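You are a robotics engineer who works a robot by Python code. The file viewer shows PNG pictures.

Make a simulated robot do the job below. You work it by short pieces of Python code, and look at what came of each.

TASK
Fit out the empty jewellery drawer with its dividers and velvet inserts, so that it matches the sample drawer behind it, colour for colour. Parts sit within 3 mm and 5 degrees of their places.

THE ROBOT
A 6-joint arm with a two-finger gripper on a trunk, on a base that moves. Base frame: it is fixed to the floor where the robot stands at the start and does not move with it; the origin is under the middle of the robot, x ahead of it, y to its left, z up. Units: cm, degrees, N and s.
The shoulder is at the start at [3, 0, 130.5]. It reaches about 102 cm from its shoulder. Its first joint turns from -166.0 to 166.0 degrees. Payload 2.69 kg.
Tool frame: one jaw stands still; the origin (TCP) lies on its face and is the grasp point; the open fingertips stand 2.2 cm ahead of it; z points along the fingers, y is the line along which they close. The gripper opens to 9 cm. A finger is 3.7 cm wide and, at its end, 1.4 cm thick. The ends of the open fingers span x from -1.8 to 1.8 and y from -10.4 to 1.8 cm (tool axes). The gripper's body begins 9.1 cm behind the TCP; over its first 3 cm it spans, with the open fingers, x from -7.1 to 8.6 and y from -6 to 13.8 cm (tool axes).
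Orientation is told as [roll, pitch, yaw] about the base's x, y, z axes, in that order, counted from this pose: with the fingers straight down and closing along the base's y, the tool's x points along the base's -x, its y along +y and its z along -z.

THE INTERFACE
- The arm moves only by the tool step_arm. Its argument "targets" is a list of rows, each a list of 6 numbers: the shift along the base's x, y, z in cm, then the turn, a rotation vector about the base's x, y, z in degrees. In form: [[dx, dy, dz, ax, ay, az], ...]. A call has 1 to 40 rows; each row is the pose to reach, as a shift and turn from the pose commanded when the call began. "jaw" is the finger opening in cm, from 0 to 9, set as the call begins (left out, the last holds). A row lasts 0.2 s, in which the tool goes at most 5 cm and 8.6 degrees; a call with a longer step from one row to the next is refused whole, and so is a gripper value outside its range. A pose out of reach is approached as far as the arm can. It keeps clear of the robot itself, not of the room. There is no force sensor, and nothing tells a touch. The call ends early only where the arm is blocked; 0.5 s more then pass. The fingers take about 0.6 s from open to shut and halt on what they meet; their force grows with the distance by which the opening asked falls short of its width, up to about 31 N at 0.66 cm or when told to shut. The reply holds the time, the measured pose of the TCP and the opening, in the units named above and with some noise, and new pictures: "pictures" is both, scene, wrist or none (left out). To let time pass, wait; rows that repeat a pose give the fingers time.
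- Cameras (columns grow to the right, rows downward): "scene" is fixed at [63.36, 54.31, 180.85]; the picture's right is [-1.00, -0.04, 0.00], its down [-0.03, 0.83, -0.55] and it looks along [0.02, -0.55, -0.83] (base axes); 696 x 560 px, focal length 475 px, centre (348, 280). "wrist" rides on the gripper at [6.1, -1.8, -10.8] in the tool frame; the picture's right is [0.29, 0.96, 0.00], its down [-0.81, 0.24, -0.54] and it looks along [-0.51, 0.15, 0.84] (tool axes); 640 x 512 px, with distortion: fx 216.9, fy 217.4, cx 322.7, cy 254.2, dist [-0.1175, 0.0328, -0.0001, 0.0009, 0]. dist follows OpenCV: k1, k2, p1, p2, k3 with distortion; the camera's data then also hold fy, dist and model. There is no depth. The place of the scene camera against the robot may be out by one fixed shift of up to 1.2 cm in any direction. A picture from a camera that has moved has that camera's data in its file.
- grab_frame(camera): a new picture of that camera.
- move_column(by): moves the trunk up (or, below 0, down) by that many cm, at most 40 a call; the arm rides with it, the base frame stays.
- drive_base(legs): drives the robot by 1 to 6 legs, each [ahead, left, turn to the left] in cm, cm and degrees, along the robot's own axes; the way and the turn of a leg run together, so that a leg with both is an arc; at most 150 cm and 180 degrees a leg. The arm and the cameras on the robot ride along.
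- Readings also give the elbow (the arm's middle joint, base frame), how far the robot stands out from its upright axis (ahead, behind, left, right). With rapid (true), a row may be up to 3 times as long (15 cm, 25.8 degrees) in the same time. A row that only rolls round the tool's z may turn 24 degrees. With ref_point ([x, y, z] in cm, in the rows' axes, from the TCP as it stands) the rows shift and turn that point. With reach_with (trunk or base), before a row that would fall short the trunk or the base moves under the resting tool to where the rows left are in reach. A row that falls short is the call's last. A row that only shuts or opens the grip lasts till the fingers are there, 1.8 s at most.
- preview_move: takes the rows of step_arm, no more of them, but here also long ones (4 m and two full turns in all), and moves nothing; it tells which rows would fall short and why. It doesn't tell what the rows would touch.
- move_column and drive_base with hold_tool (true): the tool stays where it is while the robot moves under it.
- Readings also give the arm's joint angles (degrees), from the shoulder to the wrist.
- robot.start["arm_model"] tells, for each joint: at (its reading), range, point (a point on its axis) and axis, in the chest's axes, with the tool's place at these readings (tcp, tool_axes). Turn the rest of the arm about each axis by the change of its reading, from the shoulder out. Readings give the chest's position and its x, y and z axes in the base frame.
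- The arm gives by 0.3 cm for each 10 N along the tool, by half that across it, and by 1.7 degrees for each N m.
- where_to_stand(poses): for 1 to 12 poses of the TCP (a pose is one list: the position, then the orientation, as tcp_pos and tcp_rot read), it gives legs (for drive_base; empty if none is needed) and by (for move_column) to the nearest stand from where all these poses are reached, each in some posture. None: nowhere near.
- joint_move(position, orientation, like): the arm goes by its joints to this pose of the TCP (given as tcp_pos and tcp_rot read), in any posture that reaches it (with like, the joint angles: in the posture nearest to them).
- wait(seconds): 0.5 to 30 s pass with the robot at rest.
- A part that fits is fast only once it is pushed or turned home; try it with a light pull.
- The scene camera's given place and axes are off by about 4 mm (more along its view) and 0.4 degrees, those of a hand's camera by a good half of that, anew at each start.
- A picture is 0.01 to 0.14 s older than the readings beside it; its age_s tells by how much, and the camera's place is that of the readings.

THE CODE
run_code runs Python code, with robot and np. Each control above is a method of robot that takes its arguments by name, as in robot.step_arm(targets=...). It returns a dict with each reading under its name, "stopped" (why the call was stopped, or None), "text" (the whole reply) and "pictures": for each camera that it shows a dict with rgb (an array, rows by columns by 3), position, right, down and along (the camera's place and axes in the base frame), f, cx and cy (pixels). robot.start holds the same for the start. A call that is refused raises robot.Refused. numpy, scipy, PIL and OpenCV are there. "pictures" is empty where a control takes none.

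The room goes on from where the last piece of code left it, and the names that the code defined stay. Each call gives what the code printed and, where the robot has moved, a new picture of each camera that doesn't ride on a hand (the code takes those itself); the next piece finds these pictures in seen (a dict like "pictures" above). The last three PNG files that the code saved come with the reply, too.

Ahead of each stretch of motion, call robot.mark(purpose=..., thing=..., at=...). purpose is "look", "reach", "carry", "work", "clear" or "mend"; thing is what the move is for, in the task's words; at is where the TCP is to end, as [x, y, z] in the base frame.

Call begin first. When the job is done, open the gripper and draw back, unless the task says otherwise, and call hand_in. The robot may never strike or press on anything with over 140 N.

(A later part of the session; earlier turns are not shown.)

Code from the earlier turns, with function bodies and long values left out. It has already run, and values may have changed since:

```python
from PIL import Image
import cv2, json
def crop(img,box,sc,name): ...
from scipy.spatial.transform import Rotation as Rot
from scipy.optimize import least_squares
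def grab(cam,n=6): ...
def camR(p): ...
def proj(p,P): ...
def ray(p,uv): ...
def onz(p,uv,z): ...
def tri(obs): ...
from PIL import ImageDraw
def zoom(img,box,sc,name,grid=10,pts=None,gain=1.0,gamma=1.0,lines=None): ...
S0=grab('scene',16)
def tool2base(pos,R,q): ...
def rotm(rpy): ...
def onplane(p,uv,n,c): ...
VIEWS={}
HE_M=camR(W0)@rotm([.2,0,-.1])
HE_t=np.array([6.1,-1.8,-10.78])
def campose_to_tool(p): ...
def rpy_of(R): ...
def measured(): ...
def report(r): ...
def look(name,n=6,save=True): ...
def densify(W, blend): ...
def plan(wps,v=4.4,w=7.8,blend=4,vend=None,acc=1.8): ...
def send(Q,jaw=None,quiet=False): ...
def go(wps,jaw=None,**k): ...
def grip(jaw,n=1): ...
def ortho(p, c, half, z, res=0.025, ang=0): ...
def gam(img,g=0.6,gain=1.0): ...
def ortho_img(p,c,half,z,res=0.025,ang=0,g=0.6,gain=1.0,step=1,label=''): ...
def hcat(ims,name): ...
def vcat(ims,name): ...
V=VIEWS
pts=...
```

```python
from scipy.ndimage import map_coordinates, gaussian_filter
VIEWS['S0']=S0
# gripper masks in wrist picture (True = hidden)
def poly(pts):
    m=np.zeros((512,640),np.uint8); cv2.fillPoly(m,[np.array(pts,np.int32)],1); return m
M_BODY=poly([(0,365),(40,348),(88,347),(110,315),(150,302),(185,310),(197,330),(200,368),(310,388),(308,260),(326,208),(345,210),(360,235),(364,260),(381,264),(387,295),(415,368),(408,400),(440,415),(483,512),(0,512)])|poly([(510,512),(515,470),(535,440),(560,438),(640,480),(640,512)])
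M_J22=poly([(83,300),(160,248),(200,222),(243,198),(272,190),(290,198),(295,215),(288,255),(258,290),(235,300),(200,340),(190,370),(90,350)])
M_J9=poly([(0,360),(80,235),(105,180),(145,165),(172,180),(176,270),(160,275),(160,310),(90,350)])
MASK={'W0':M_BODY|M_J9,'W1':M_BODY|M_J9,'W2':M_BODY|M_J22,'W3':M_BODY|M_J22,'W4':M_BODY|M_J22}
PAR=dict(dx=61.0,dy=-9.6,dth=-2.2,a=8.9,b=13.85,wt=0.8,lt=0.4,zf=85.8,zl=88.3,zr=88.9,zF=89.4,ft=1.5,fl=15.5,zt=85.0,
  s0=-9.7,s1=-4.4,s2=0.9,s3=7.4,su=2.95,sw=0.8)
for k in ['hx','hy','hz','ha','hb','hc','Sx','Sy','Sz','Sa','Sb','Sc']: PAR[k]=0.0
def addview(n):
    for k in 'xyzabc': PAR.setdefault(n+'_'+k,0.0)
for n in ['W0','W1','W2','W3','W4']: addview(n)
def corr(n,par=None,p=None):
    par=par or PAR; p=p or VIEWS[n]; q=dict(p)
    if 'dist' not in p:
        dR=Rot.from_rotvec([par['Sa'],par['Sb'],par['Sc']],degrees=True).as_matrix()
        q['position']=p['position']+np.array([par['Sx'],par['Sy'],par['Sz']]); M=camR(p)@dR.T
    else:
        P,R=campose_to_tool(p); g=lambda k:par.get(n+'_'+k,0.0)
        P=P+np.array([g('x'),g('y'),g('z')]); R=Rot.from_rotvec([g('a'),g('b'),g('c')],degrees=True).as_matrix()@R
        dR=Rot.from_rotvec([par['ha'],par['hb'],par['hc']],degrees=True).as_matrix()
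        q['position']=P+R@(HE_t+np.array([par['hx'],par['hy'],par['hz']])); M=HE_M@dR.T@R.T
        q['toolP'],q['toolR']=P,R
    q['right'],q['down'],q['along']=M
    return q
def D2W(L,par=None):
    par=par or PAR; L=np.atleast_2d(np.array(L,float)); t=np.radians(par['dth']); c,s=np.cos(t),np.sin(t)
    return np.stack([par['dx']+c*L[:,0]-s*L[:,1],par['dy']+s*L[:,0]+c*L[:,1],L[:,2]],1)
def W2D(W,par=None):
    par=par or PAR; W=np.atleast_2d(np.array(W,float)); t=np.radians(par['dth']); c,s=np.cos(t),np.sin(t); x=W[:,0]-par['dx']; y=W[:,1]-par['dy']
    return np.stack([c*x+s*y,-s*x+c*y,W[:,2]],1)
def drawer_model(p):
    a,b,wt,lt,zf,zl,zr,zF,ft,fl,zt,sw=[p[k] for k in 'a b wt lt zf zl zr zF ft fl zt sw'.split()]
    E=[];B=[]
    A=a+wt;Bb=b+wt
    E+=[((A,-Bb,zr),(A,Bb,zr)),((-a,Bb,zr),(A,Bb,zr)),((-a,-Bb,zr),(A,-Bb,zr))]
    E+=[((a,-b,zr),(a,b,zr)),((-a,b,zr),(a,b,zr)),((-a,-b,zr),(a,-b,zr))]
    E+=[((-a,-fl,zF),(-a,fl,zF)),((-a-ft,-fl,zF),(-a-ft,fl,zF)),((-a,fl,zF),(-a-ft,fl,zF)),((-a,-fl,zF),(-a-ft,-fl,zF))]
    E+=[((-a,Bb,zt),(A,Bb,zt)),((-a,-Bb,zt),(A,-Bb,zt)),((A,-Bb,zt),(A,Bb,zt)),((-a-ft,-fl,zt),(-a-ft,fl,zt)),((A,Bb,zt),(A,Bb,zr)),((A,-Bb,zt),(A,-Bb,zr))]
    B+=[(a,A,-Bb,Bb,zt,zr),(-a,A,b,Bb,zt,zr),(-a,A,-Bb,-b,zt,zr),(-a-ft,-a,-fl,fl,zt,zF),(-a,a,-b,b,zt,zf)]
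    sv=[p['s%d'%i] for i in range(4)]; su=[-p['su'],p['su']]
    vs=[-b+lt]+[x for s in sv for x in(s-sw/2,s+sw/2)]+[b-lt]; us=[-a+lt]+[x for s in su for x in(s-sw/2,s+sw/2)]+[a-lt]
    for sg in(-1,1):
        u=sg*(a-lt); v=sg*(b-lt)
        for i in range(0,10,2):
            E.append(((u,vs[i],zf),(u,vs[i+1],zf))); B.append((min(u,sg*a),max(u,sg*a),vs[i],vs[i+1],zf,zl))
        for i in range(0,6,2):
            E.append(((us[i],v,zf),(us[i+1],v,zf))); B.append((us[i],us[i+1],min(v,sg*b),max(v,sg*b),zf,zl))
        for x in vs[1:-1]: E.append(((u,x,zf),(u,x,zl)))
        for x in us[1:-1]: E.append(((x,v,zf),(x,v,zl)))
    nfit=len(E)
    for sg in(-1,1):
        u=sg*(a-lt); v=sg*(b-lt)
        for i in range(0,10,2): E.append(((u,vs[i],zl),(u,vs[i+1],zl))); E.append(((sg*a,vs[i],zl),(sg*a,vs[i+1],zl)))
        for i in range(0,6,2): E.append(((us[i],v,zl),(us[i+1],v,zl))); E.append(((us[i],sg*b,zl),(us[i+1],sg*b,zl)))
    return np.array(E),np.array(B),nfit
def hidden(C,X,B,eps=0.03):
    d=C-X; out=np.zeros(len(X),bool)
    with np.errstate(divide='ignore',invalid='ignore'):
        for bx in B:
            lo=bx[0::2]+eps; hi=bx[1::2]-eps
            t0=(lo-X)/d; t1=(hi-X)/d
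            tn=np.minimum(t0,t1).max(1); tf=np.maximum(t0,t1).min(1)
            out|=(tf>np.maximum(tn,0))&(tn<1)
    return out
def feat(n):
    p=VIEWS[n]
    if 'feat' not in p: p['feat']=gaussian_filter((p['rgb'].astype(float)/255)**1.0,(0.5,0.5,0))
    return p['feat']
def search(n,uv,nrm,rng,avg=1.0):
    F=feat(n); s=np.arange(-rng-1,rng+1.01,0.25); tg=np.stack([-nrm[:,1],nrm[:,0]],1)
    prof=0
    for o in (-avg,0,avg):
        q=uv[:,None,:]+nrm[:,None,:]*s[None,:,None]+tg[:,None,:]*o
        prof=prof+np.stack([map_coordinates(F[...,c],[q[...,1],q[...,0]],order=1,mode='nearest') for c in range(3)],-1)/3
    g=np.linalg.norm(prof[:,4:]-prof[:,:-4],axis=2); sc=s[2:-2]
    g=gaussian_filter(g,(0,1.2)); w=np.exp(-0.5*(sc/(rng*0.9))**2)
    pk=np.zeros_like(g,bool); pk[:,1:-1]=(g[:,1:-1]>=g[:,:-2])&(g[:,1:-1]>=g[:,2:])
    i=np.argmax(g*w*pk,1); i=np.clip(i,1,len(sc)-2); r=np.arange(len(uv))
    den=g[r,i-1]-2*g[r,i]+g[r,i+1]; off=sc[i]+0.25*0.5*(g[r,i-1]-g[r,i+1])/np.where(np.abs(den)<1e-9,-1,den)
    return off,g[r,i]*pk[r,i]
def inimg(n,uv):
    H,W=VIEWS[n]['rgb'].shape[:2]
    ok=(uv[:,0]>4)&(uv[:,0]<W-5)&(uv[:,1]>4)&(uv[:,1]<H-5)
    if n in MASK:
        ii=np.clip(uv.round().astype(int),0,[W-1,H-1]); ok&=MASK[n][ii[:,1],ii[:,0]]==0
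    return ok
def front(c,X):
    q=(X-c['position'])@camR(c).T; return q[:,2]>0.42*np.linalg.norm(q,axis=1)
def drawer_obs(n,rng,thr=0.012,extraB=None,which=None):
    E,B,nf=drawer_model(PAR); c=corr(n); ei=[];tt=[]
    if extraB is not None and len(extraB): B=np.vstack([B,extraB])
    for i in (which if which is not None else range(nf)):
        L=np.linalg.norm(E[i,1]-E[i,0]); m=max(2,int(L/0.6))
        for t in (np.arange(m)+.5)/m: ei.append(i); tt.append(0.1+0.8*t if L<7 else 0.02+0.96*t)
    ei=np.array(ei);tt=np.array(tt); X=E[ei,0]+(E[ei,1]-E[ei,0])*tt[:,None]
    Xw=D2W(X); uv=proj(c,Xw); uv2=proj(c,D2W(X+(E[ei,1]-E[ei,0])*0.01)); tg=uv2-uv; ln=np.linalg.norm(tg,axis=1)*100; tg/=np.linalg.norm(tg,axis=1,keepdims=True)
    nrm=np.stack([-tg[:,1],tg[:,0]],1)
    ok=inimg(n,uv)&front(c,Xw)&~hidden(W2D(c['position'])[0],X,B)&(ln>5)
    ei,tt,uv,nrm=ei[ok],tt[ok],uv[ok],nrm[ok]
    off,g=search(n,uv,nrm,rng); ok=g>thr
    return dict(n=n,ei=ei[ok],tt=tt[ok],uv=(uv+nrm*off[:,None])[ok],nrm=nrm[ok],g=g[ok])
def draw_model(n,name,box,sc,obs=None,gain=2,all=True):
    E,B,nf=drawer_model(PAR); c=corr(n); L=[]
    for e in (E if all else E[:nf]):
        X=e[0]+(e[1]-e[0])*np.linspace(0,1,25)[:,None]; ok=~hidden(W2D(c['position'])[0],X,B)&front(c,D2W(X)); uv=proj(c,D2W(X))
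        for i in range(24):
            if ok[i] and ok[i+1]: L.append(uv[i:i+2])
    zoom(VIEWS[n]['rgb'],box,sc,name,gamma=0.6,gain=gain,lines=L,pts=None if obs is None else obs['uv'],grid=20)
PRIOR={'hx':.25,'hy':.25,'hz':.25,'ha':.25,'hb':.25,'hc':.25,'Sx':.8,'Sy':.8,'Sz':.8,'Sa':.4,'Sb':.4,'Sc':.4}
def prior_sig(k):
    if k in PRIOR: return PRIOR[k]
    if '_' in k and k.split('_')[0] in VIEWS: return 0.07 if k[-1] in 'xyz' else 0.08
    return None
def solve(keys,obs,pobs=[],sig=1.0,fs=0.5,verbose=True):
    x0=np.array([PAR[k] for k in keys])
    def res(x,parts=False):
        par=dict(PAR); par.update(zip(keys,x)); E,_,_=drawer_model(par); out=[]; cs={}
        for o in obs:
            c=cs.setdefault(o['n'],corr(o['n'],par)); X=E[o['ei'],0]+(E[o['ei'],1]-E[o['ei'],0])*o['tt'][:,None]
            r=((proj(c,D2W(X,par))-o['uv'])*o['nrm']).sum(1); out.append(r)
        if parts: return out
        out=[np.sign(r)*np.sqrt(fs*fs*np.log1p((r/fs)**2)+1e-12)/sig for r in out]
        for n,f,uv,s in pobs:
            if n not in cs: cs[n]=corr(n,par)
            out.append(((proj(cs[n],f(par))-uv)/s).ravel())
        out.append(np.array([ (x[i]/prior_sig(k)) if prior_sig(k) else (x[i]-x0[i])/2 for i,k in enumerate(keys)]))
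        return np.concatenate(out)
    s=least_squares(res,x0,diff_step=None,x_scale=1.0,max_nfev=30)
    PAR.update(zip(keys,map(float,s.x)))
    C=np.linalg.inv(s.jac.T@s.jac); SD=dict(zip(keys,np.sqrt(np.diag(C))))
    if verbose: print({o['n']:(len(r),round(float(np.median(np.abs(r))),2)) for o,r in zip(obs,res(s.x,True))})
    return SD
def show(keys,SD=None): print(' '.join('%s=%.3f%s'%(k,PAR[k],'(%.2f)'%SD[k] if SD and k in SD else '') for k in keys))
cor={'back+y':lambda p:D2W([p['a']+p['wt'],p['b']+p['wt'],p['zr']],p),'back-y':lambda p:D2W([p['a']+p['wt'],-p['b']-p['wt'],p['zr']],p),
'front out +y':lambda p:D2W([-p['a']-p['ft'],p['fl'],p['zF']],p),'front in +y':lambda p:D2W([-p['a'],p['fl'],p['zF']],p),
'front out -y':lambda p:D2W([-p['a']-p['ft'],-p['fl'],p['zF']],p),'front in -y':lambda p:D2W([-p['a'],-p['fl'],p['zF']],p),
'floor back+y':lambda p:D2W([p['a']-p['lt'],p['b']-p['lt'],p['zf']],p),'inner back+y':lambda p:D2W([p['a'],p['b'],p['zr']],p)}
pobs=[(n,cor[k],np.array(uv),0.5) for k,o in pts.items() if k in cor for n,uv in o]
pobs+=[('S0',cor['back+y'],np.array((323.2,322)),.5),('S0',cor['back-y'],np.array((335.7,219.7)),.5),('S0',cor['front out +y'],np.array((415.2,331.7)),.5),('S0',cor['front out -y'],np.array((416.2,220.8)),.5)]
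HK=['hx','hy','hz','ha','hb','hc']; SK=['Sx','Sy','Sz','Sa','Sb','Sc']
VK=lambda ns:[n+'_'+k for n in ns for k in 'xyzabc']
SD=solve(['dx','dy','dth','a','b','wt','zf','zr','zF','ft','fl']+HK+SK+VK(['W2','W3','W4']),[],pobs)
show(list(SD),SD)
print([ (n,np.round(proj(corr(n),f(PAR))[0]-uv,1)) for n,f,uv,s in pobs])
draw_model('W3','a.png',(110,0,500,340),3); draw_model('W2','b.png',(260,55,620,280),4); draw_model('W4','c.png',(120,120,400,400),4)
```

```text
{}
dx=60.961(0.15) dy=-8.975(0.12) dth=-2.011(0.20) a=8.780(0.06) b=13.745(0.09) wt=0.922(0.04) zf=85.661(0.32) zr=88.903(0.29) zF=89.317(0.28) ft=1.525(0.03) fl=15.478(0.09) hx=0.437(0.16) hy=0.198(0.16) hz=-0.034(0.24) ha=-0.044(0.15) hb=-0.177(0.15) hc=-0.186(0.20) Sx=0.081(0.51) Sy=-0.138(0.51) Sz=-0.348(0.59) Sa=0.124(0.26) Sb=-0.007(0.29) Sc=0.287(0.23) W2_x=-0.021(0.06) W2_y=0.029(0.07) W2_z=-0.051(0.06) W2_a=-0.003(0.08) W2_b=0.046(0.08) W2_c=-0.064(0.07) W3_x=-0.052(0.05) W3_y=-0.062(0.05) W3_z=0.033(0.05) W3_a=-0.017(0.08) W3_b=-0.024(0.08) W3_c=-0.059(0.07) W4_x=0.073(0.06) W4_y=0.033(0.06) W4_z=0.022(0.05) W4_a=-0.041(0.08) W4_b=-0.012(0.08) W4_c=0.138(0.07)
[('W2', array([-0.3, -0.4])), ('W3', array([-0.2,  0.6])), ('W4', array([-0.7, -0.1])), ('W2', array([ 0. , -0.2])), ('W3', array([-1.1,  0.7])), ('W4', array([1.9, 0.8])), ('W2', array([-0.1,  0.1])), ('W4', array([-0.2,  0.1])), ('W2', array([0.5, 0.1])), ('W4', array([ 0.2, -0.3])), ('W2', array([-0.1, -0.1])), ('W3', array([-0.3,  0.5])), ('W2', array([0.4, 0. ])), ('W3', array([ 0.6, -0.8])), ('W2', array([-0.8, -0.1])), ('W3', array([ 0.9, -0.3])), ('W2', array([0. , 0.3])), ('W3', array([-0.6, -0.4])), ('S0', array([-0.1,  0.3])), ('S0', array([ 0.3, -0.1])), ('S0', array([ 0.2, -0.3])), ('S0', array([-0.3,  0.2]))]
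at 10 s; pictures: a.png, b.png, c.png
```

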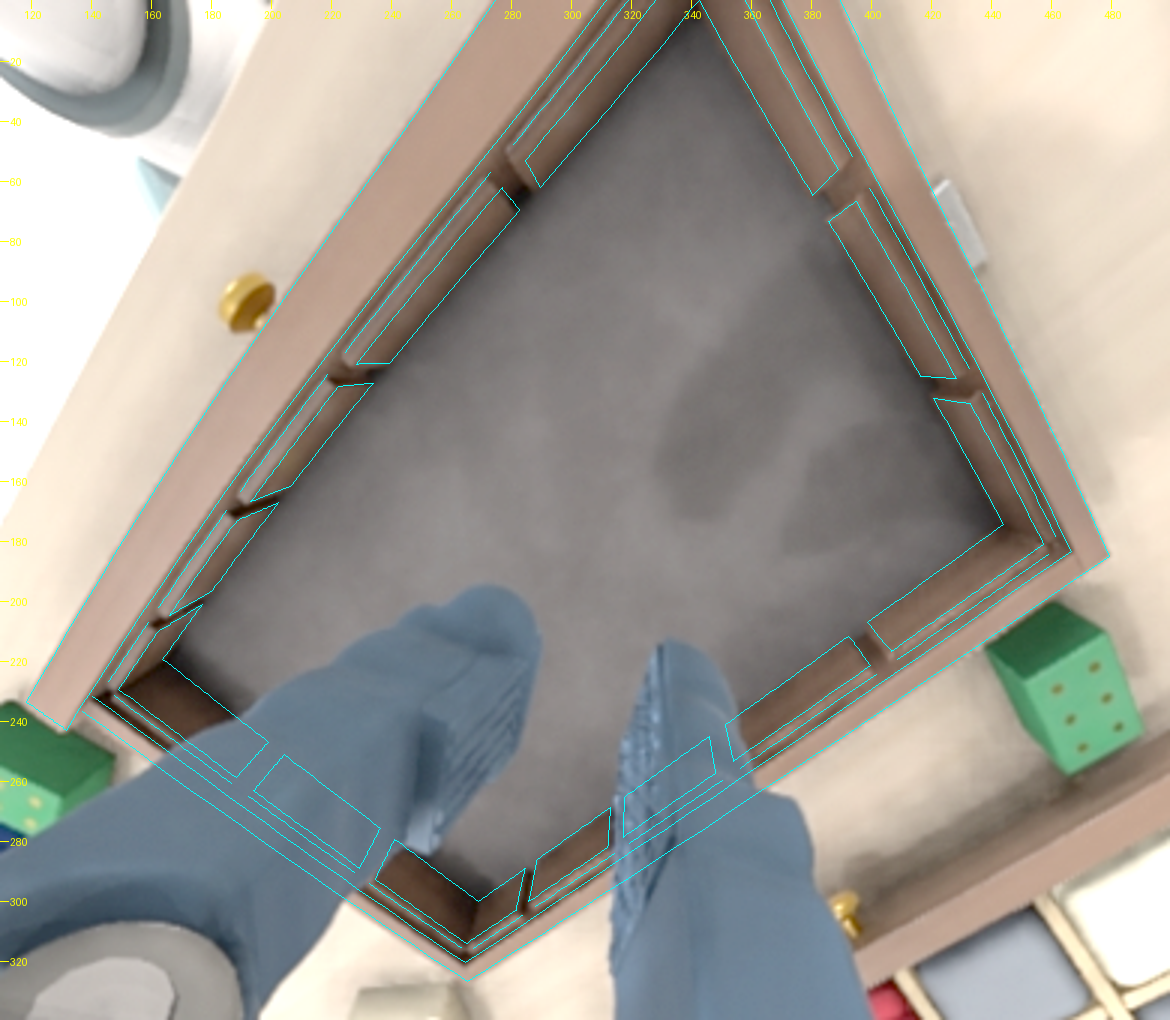

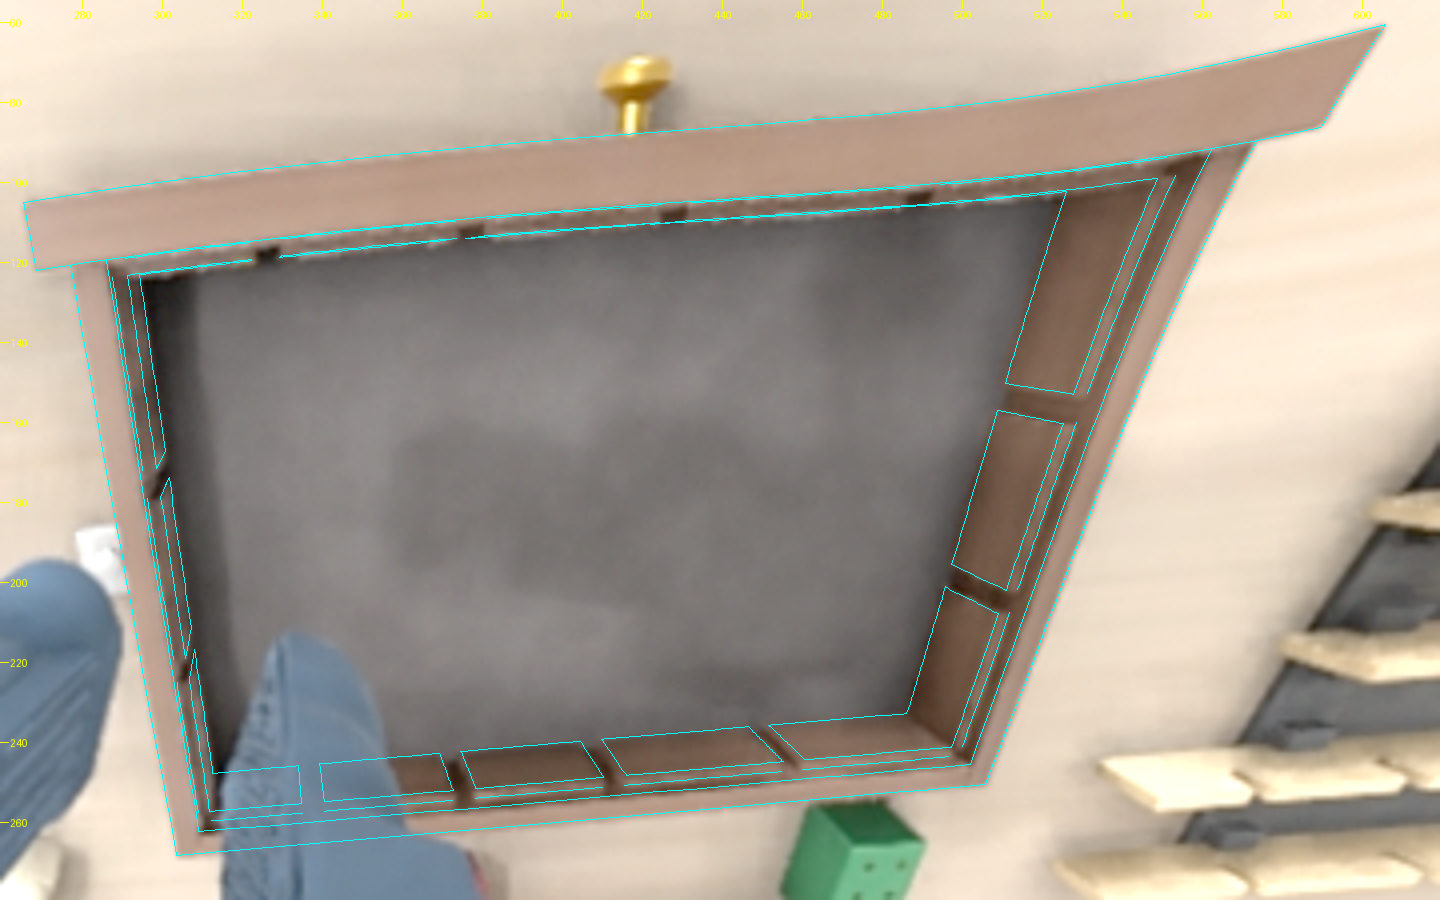

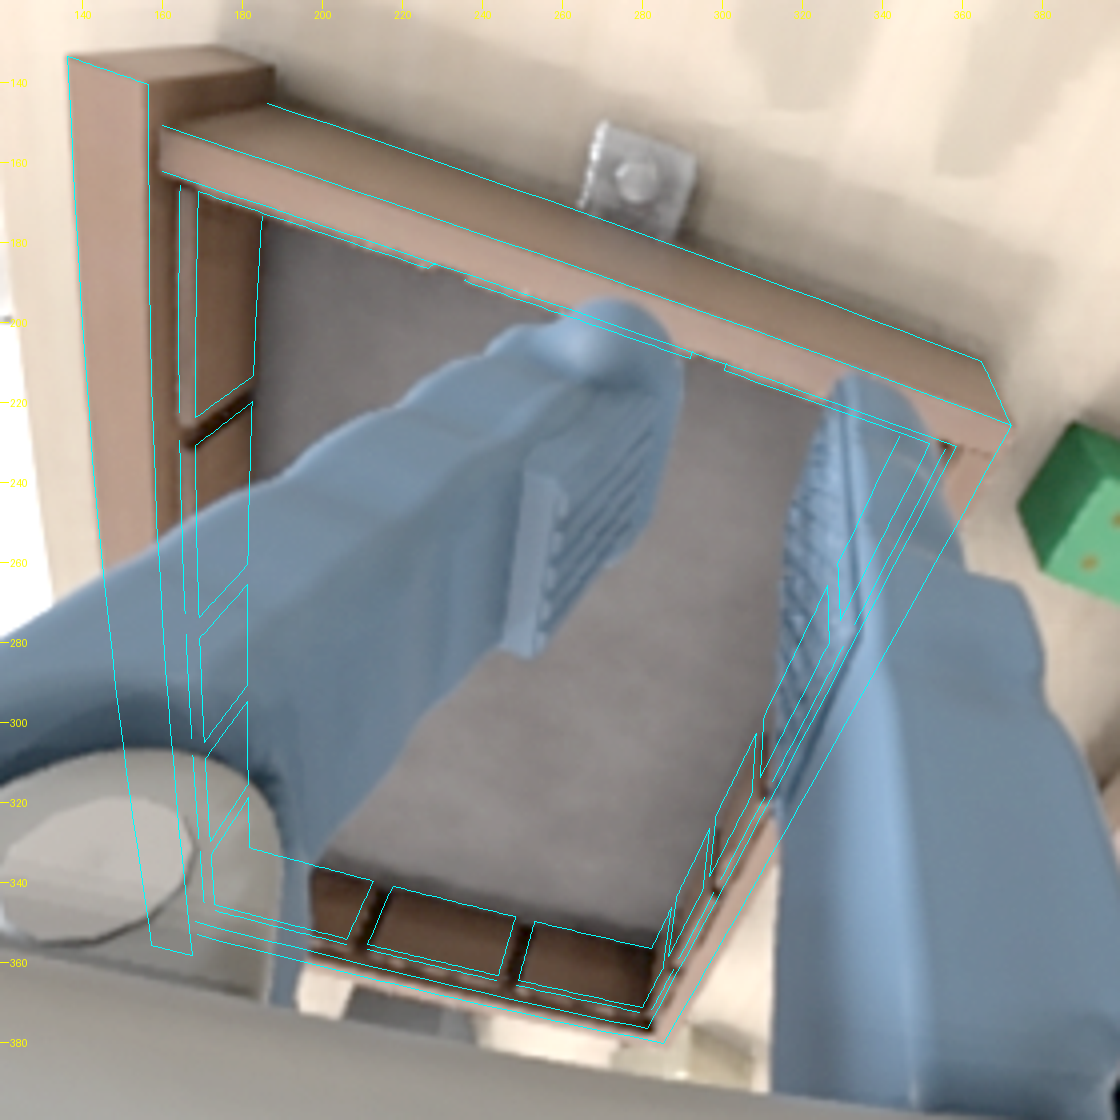

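```python
DK=['dx','dy','dth','a','b','wt','lt','zf','zr','zF','ft','fl','zt','s0','s1','s2','s3','su','sw']
ns=['W1','W2','W3','W4']
for rng in (2.5,1.5,1.2):
    obs=[drawer_obs(n,rng) for n in ns+['S0']]
    SD=solve(DK+HK+SK+VK(ns),obs,sig=0.8)
show(list(SD),SD)
draw_model('W3','a.png',(110,0,500,340),3,obs[2],all=False); draw_model('W2','b.png',(260,55,620,280),4,obs[1],all=False); draw_model('W4','c.png',(120,120,400,400),4,obs[3],all=False)
```

```text
{'W1': (490, 0.2), 'W2': (460, 0.21), 'W3': (366, 0.18), 'W4': (294, 0.24), 'S0': (525, 0.23)}
{'W1': (452, 0.17), 'W2': (462, 0.21), 'W3': (358, 0.16), 'W4': (285, 0.2), 'S0': (514, 0.21)}
{'W1': (441, 0.17), 'W2': (467, 0.21), 'W3': (351, 0.17), 'W4': (273, 0.19), 'S0': (509, 0.21)}
dx=60.920(0.11) dy=-8.912(0.10) dth=-2.002(0.15) a=8.860(0.03) b=13.833(0.04) wt=0.887(0.01) lt=0.368(0.01) zf=85.368(0.26) zr=88.977(0.25) zF=89.394(0.25) ft=1.535(0.01) fl=15.592(0.06) zt=84.565(0.26) s0=-9.792(0.07) s1=-4.503(0.05) s2=0.790(0.04) s3=7.308(0.03) su=2.937(0.02) sw=0.679(0.02) hx=0.501(0.14) hy=0.162(0.13) hz=-0.093(0.23) ha=-0.043(0.07) hb=0.047(0.07) hc=0.038(0.15) Sx=0.067(0.40) Sy=0.491(0.32) Sz=-0.975(0.39) Sa=-0.300(0.14) Sb=-0.042(0.21) Sc=0.211(0.16) W1_x=0.027(0.06) W1_y=-0.019(0.06) W1_z=-0.050(0.06) W1_a=0.028(0.06) W1_b=0.025(0.07) W1_c=-0.076(0.06) W2_x=-0.089(0.05) W2_y=0.022(0.05) W2_z=0.038(0.05) W2_a=0.005(0.07) W2_b=-0.034(0.07) W2_c=0.005(0.05) W3_x=0.036(0.04) W3_y=-0.017(0.04) W3_z=0.028(0.04) W3_a=-0.050(0.07) W3_b=0.027(0.07) W3_c=-0.006(0.05) W4_x=0.026(0.06) W4_y=0.009(0.06) W4_z=-0.008(0.05) W4_a=0.031(0.07) W4_b=-0.001(0.07) W4_c=0.070(0.06)
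at 10 s; pictures: a.png, b.png, c.png
```

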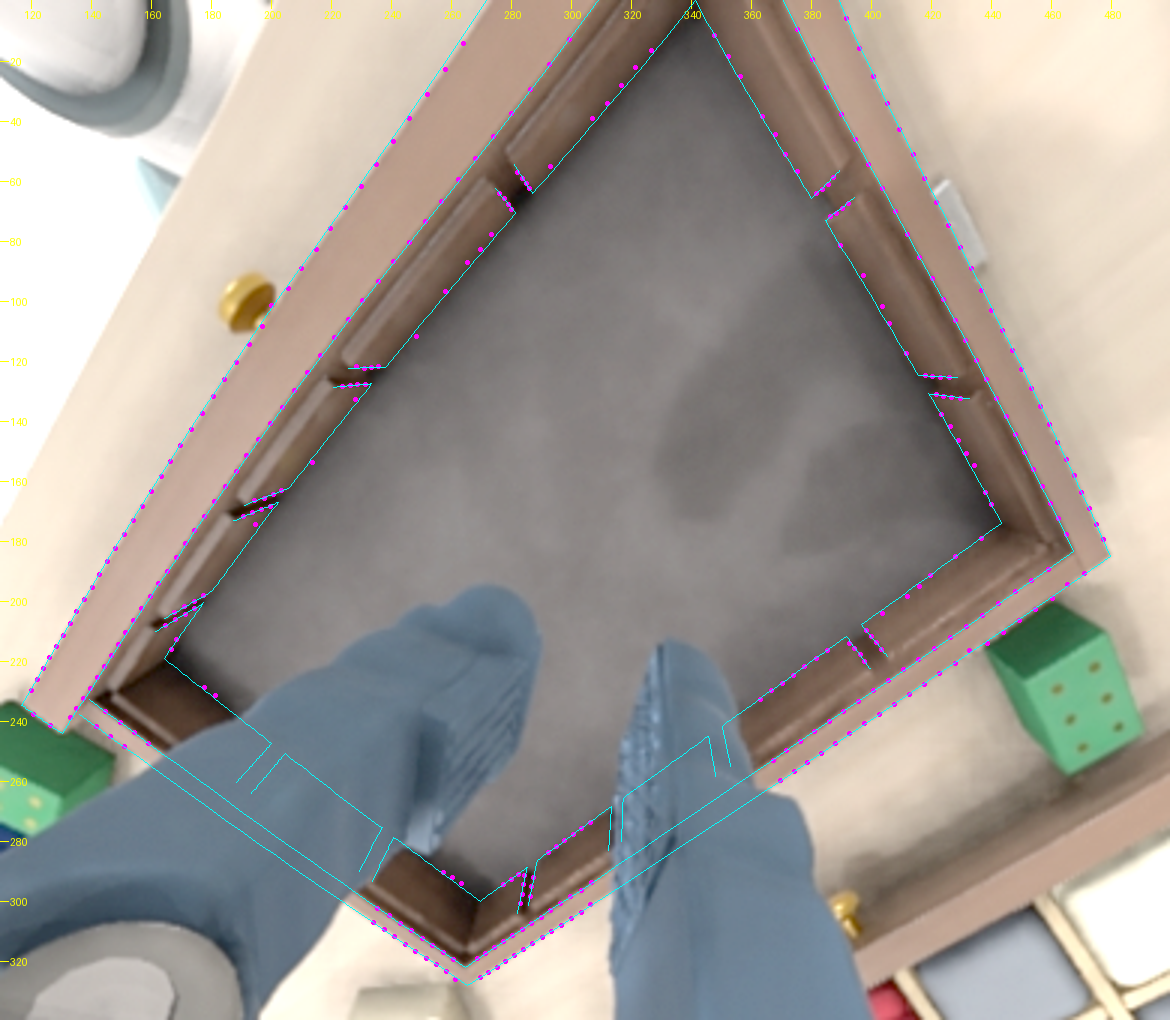

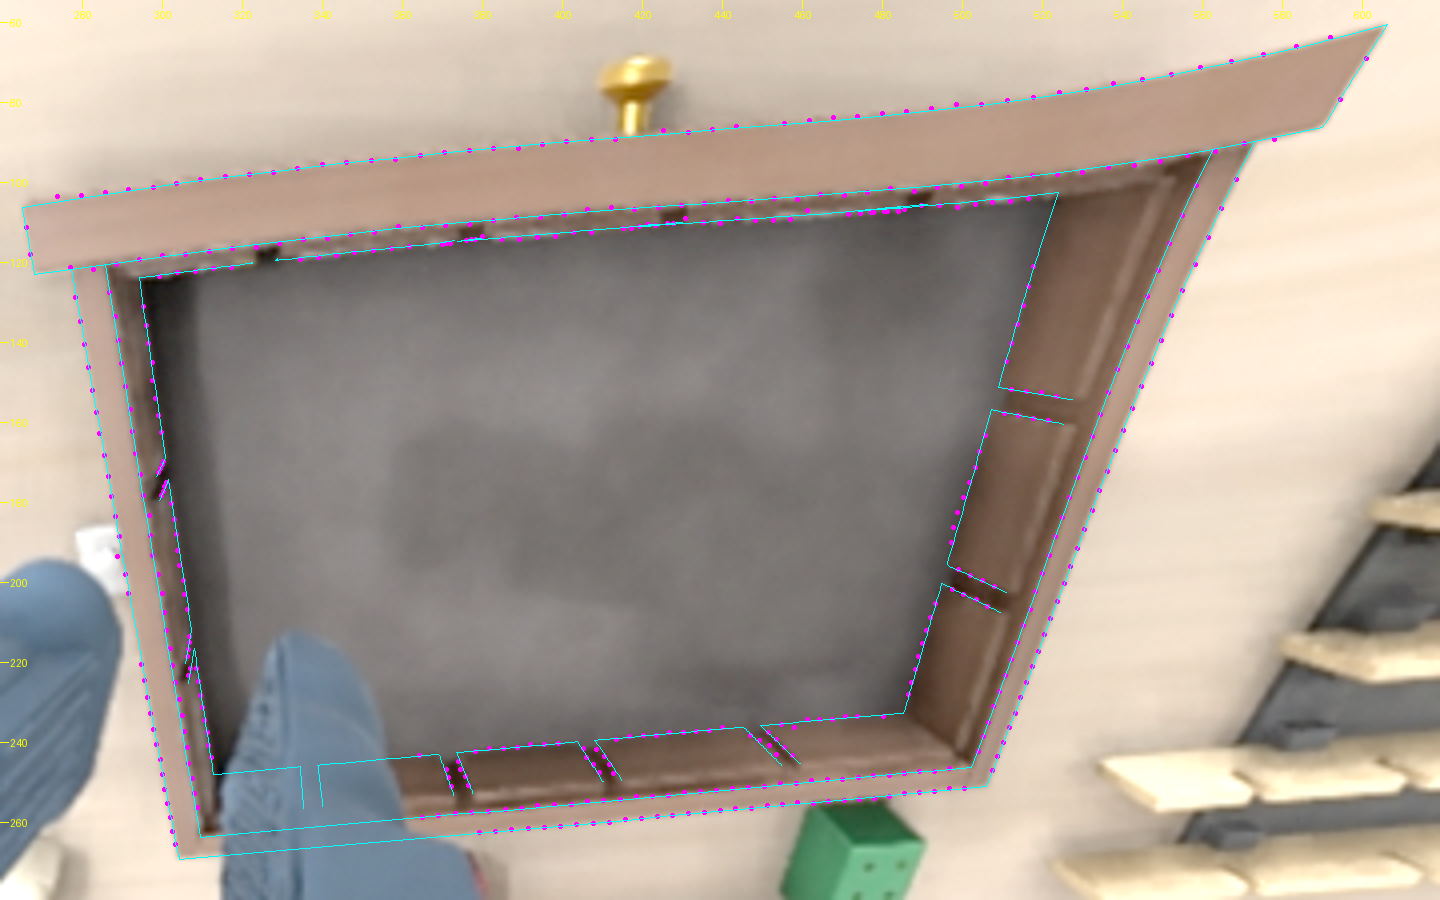

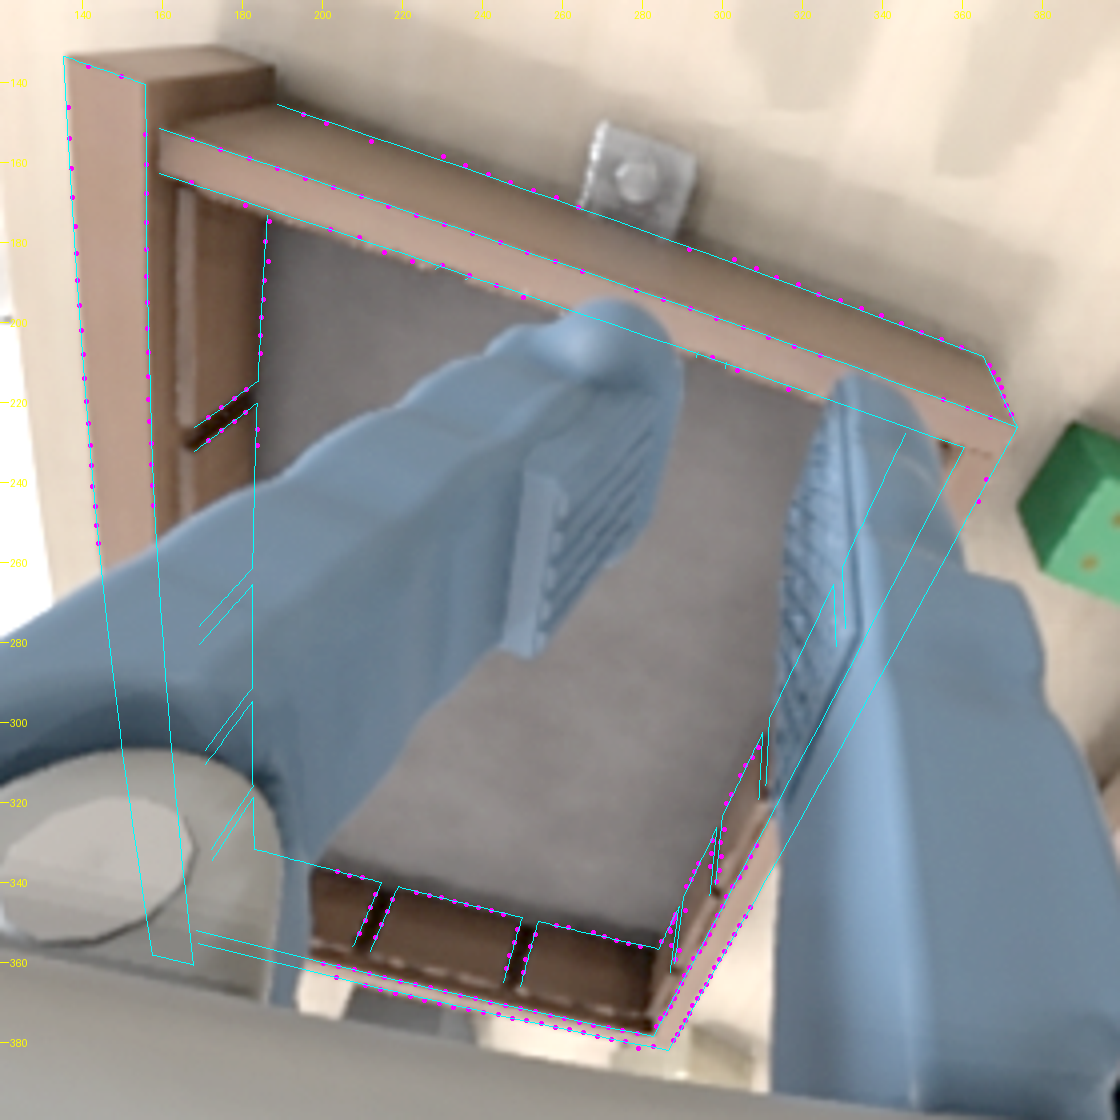

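```python
zoom(VIEWS['W4']['rgb'],(400,0,640,180),6,'a.png',gamma=0.7,gain=1.3)
zoom(VIEWS['W3']['rgb'],(530,0,640,200),6,'b.png',gamma=0.7,gain=1.3)
Sc=corr('S0')
for z in (88.0,88.4):
  print('long A',onz(Sc,[(284.7,357.5),(279.7,386.5),(274.5,418),(270,445.5),(265,475),(261.8,499.5)],z)[[0,-1]])
  print('long B',onz(Sc,[(308,359),(305.2,377.5),(302.2,402.5),(298.7,428.5),(294,463.7),(289.5,502)],z)[[0,-1]])
```

```text
long A [[78.63 13.66 88.  ]
 [79.43 41.1  88.  ]]
long B [[73.71 13.78 88.  ]
 [74.47 41.28 88.  ]]
long A [[78.56 13.84 88.4 ]
 [79.36 41.16 88.4 ]]
long B [[73.67 13.96 88.4 ]
 [74.42 41.34 88.4 ]]
at 10 s; pictures: a.png, b.png
```

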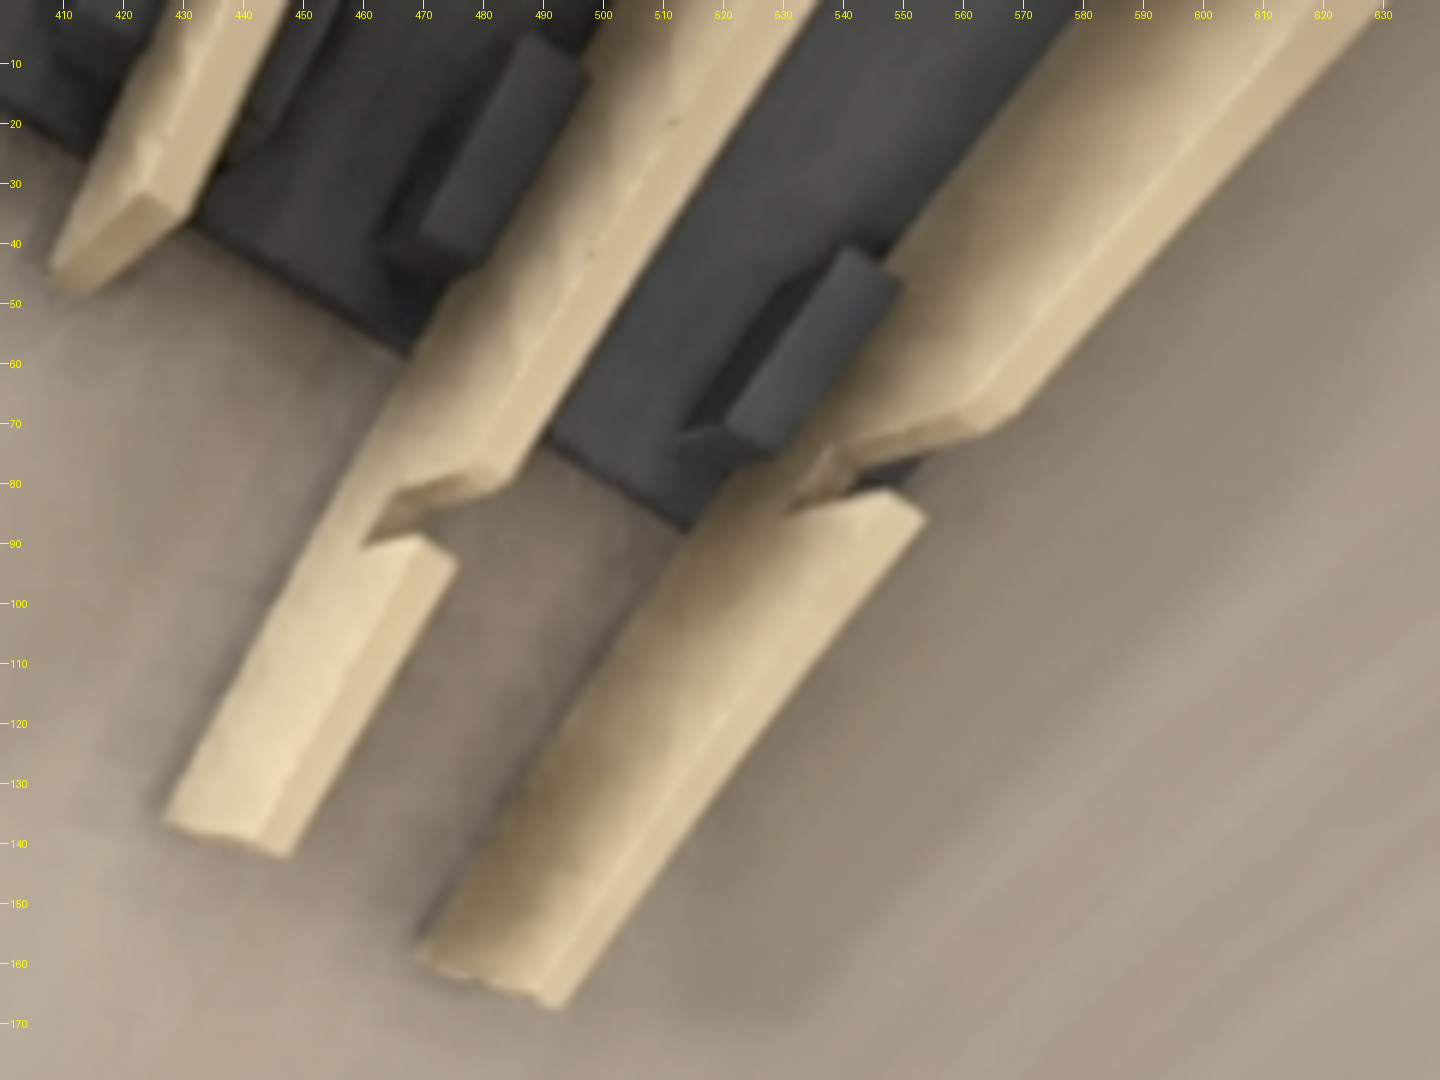

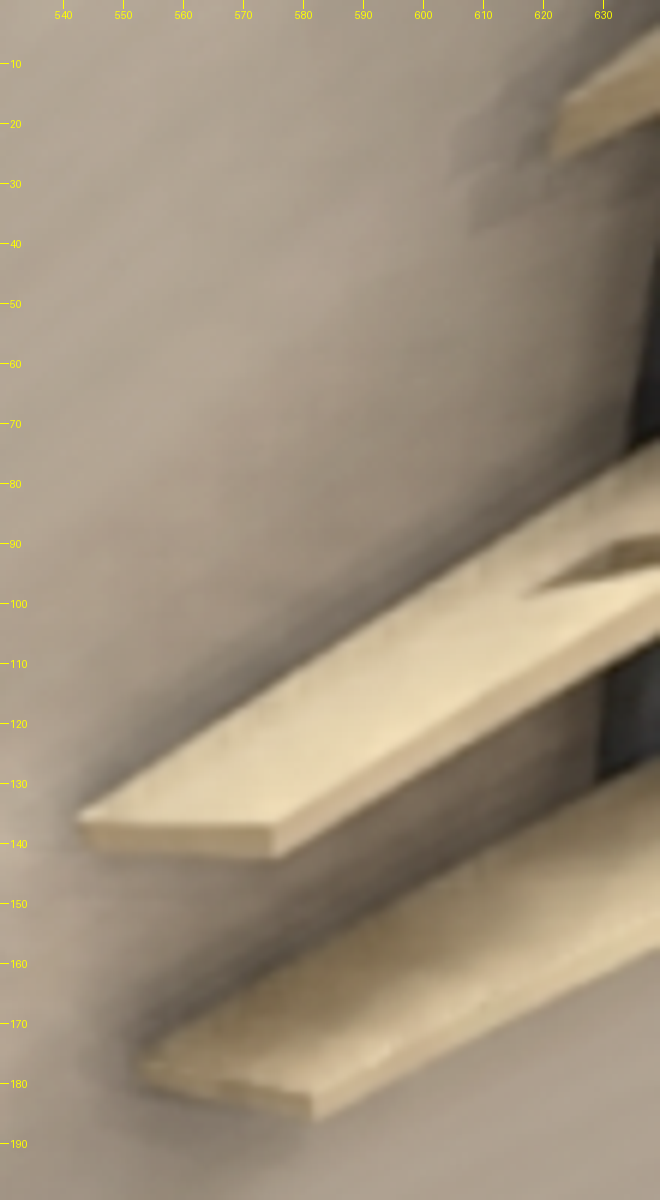

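```python
C3,C4=corr('W3'),corr('W4')
for nm,a,b in [('near top',(575.3,136.7),(442.5,139.5)),('far top',(575.7,142.5),(447.7,142.3)),('near bot',(542,135.7),(426.7,136.3)),('A far top',(582,186.3),(492.2,167.5)),('A near top',(581.3,182),(487.7,164.8)),('A near bot',(552,177),(468.5,158.5))]:
    print(nm,*tri([(C3,a),(C4,b)]))
```

```text
near top [73.5  13.88 88.09] [array([0.05, 0.33]), array([-0.25, -0.25])]
far top [74.05 13.86 88.06] [array([0.02, 0.09]), array([-0.07, -0.07])]
near bot [73.51 13.93 84.98] [array([0.04, 0.28]), array([-0.21, -0.22])]
A far top [78.96 13.64 88.08] [array([-0.07, -0.15]), array([0.15, 0.13])]
A near top [78.44 13.67 88.07] [array([-0.07, -0.16]), array([0.15, 0.14])]
A near bot [78.6  13.74 85.  ] [array([-0.23, -0.72]), array([0.62, 0.61])]
at 10 s; pictures: none, as the robot has not moved
```

```python
r=go([(74,27,95,-91.7),(75.3,31.4,92.2,-91.7)],blend=4)
look('W5',8); MASK['W5']=M_BODY|M_J22; addview('W5')
```

```text
t 11.7 n 9 cmd [ 75.3  31.4  92.2   0.    0.  -91.7] | tcp [75.42, 31.71, 92.47] [-0.2, 0.2, -91.5] | cam-cmd [0.   0.18 0.26 0.01 0.05 0.13] grip 2.19 trunk [-37.4, 16.6]
at 12 s; pictures: scene, w_W5.png
```

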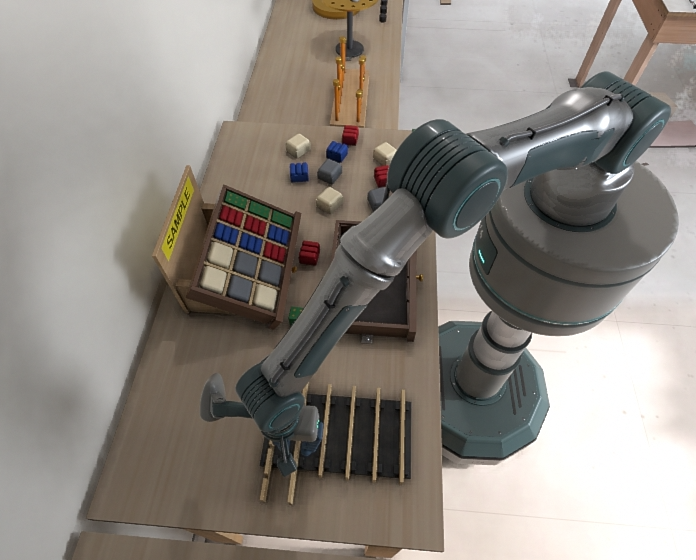

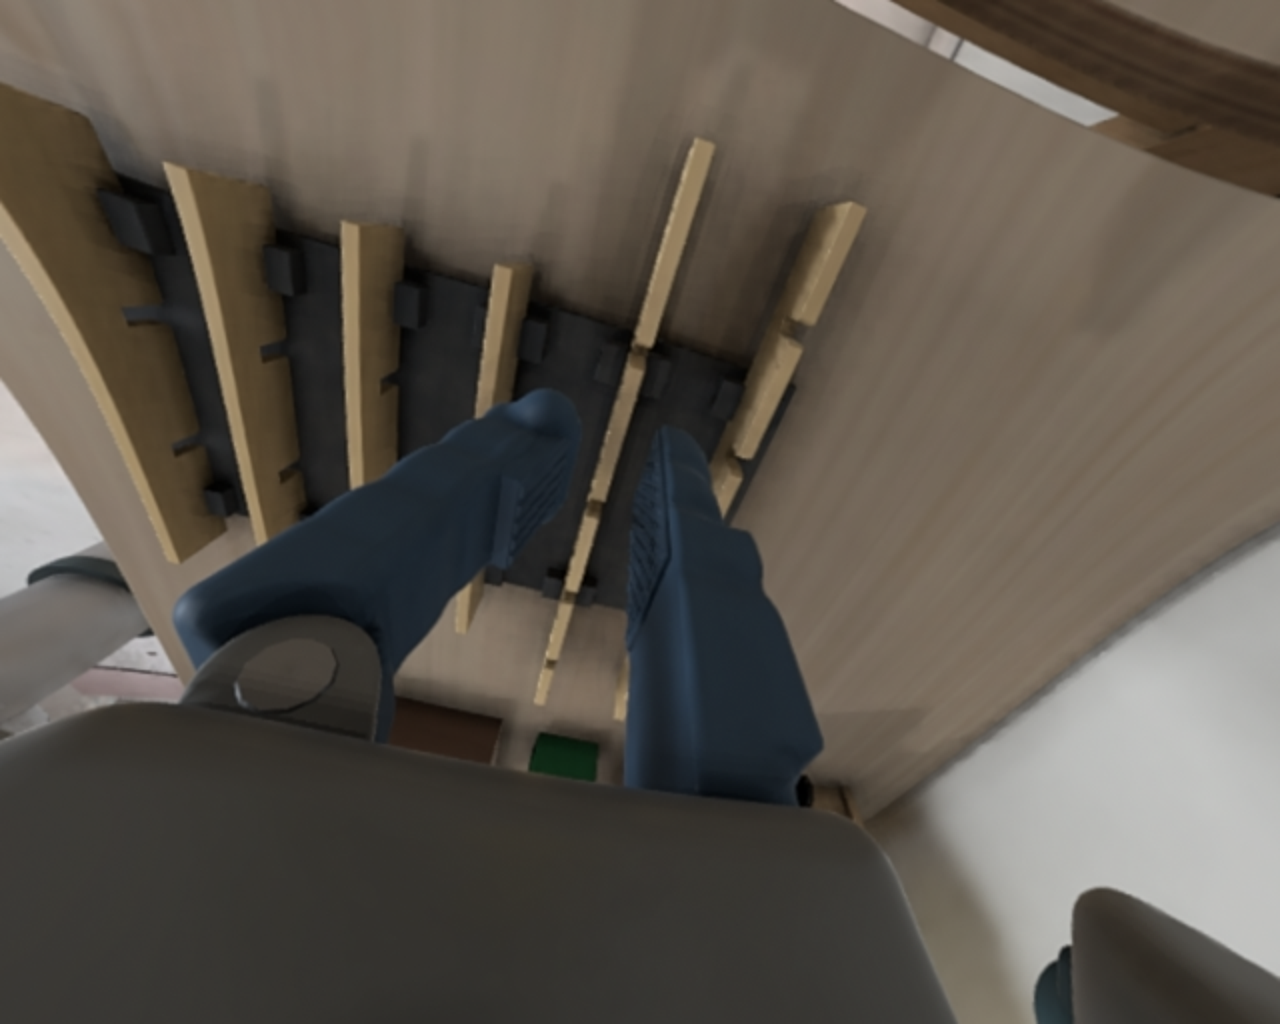

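```python
PAR.update(Ll=27.45,Ls=17.55,th=0.55,H=3.1,nw=0.7,nc=0.15)
def div_geom(p,long):
    L=(p['Ll'] if long else p['Ls'])/2; t=p['th']/2; H=p['H']; nw=p['nw']/2; nc=p['nc']
    N=[p['s%d'%i] for i in range(4)] if long else [-p['su'],p['su']]
    xs=[-L]+[x for s in N for x in(s-nw,s+nw)]+[L]
    zA,zB=(H,0) if long else (0,H)   # zA: notched side
    E=[];B=[(-L,L,-t,t,0,H/2) if long else (-L,L,-t,t,H/2,H)]
    for w in(-t,t):
        E.append(((-L,w,zB),(L,w,zB)))
        for i in range(0,len(xs),2): E.append(((xs[i]+.2,w,zA),(xs[i+1]-.2,w,zA)))
        for x in (-L,L): E.append(((x,w,0),(x,w,H)))
        for x in xs[1:-1]: E.append(((x,w,H/2),(x,w,zA+(H/2-zA)*0.2)))
    for x in(-L,L):
        for z in(0,H): E.append(((x,-t,z),(x,t,z)))
    for i in range(0,len(xs),2): B.append((xs[i],xs[i+1],-t,t,0,H))
    return np.array(E),np.array(B)
def objpose(o,p):
    R=Rot.from_euler('xyz',[p[o+'r'],p[o+'p'],p[o+'w']],degrees=True).as_matrix()
    return R,np.array([p[o+'x'],p[o+'y'],p[o+'z']])
GEOM={}
def addobj(o,geom,x,y,z,w,r=0,pp=0):
    GEOM[o]=geom; PAR.update({o+'x':x,o+'y':y,o+'z':z,o+'w':w,o+'r':r,o+'p':pp})
gL=lambda p:div_geom(p,True); gS=lambda p:div_geom(p,False)
def model(o,p):
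    if o=='D':
        E,B,nf=drawer_model(p); return E[:nf],B,Rot.from_euler('z',p['dth'],degrees=True).as_matrix(),np.array([p['dx'],p['dy'],0])
    E,B=GEOM[o](p); R,t=objpose(o,p); return E,B,R,t
def get_obs(n,o,rng,thr=0.02,others=(),step=0.6,minlen=3,sel=None,par=None):
    par=par or PAR
    E,B,R,t=model(o,par); c=corr(n,par); ei=[];tt=[]
    for i in range(len(E)):
        if sel is not None and not sel(E[i]): continue
        L=np.linalg.norm(E[i,1]-E[i,0]); m=max(2,int(L/step))
        for s in (np.arange(m)+.5)/m: ei.append(i); tt.append(0.1+0.8*s if L<7 else 0.02+0.96*s)
    ei=np.array(ei);tt=np.array(tt); X=E[ei,0]+(E[ei,1]-E[ei,0])*tt[:,None]
    Xw=X@R.T+t; uv=proj(c,Xw); uv2=proj(c,(X+(E[ei,1]-E[ei,0])*0.01)@R.T+t); tg=uv2-uv; ln=np.linalg.norm(tg,axis=1)*100; tg/=np.linalg.norm(tg,axis=1,keepdims=True)
    nrm=np.stack([-tg[:,1],tg[:,0]],1)
    ok=inimg(n,uv)&front(c,Xw)&~hidden((c['position']-t)@R,X,B,0.01)&(ln>minlen)
    for o2 in others:
        if o2==o: continue
        _,B2,R2,t2=model(o2,par); ok&=~hidden((c['position']-t2)@R2,(Xw-t2)@R2,B2,0.0)
    ei,tt,uv,nrm=ei[ok],tt[ok],uv[ok],nrm[ok]
    if len(ei)==0: return None
    off,g=search(n,uv,nrm,rng); ok=g>thr
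    if ok.sum()==0: return None
    return dict(n=n,o=o,ei=ei[ok],tt=tt[ok],uv=(uv+nrm*off[:,None])[ok],nrm=nrm[ok],g=g[ok])
XPRI={}
def solve(keys,obs,pobs=[],sig=0.8,fs=0.5,verbose=True,extra=None):
    obs=[o for o in obs if o is not None]
    x0=np.array([PAR[k] for k in keys]); ps=np.array([prior_sig(k) or (XPRI[k][1] if k in XPRI else 2.0) for k in keys]); pm=np.array([0 if prior_sig(k) else (XPRI[k][0] if k in XPRI else PAR[k]) for k in keys])
    def one(o,par,cs,ms):
        if o['n'] not in cs: cs[o['n']]=corr(o['n'],par)
        on=o.get('o','D')
        if on not in ms: ms[on]=model(on,par)
        E,_,R,t=ms[on]; X=E[o['ei'],0]+(E[o['ei'],1]-E[o['ei'],0])*o['tt'][:,None]
        return ((proj(cs[o['n']],X@R.T+t)-o['uv'])*o['nrm']).sum(1)
    def raw(x):
        par=dict(PAR); par.update(zip(keys,x)); cs={};ms={}
        out=[one(o,par,cs,ms) for o in obs]; ex=[]
        for n,f,uv,s in pobs:
            if n not in cs: cs[n]=corr(n,par)
            ex.append(((proj(cs[n],f(par))-uv)/s).ravel())
        if extra: ex.append(np.atleast_1d(extra(par)))
        ex.append((x-pm)/ps)
        return out,np.concatenate(ex)
    x=x0.copy()
    for it in range(3):
        o0,e0=raw(x); r0=np.concatenate(o0+[e0]); ne=len(r0)-len(e0); J=np.zeros((len(r0),len(x)))
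        for i in range(len(x)):
            xx=x.copy(); xx[i]+=1e-3; o1,e1=raw(xx); J[:,i]=(np.concatenate(o1+[e1])-r0)/1e-3
        dx=np.zeros(len(x))
        for k in range(12):
            r=r0+J@dx; w=np.ones(len(r)); f=fs*(3 if (k<3 and it==0) else 1); w[:ne]=1/(1+(r[:ne]/f)**2)/sig**2
            A=J.T@(J*w[:,None]); dx=-np.linalg.solve(A,J.T@(w*r0))
        x=x+dx
        if np.abs(dx).max()<0.05: break
    PAR.update(zip(keys,map(float,x))); SD=dict(zip(keys,np.sqrt(np.diag(np.linalg.inv(A)))))
    if verbose: print({o['n']+o.get('o','D'):(len(r),round(float(np.median(np.abs(r))),2)) for o,r in zip(obs,raw(x)[0])})
    return SD
def draw(n,objs,name,box,sc,obs=(),gain=1.3,lines=True,gamma=0.7):
    c=corr(n); L=[]; ms={o:model(o,PAR) for o in objs}
    for o,(E,B,R,t) in ms.items():
        for e in E:
            X=e[0]+(e[1]-e[0])*np.linspace(0,1,21)[:,None]; Xw=X@R.T+t; ok=front(c,Xw); uv=proj(c,Xw)
            for o2,(_,B2,R2,t2) in ms.items(): ok&=~hidden((c['position']-t2)@R2,(Xw-t2)@R2,B2,0.01)
            if n in MASK: ok&=inimg(n,uv)
            for i in range(20):
                if ok[i] and ok[i+1]: L.append(uv[i:i+2])
    P=[o['uv'] for o in obs if o is not None and o['n']==n]
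    zoom(VIEWS[n]['rgb'],box,sc,name,gamma=gamma,gain=gain,lines=L if lines else None,pts=np.vstack(P) if P else None,grid=20)
C5=corr('W5')
print('B',onz(C5,[(352.3,70),(269.7,351.5)],88.08)); print('A',onz(C5,[(428.5,102),(309,359)],88.08))
addobj('B',gL,74.15,27.6,84.98,88.4); addobj('A',gL,79.1,27.4,84.98,268.4)
Sc=corr('S0')
for i,(a,b) in enumerate([((329.3,383.4),(319.7,475.5)),((353.6,385.4),(346.7,478)),((378,387.2),(374,480)),((402.8,389),(401.1,482))]):
    q=onz(Sc,[a,b],88.08); m=q.mean(0); addobj('K%d'%i,gS,m[0],m[1],84.98,np.degrees(np.arctan2(*(q[1]-q[0])[1::-1])))
DIV=['A','B','K0','K1','K2','K3']
draw('W5',DIV,'a.png',(0,30,460,380),3)
```

```text
B [[74.73 41.35 88.08]
 [73.8  13.91 88.08]]
A [[79.7  41.18 88.08]
 [78.73 13.71 88.08]]
at 12 s; pictures: a.png
```

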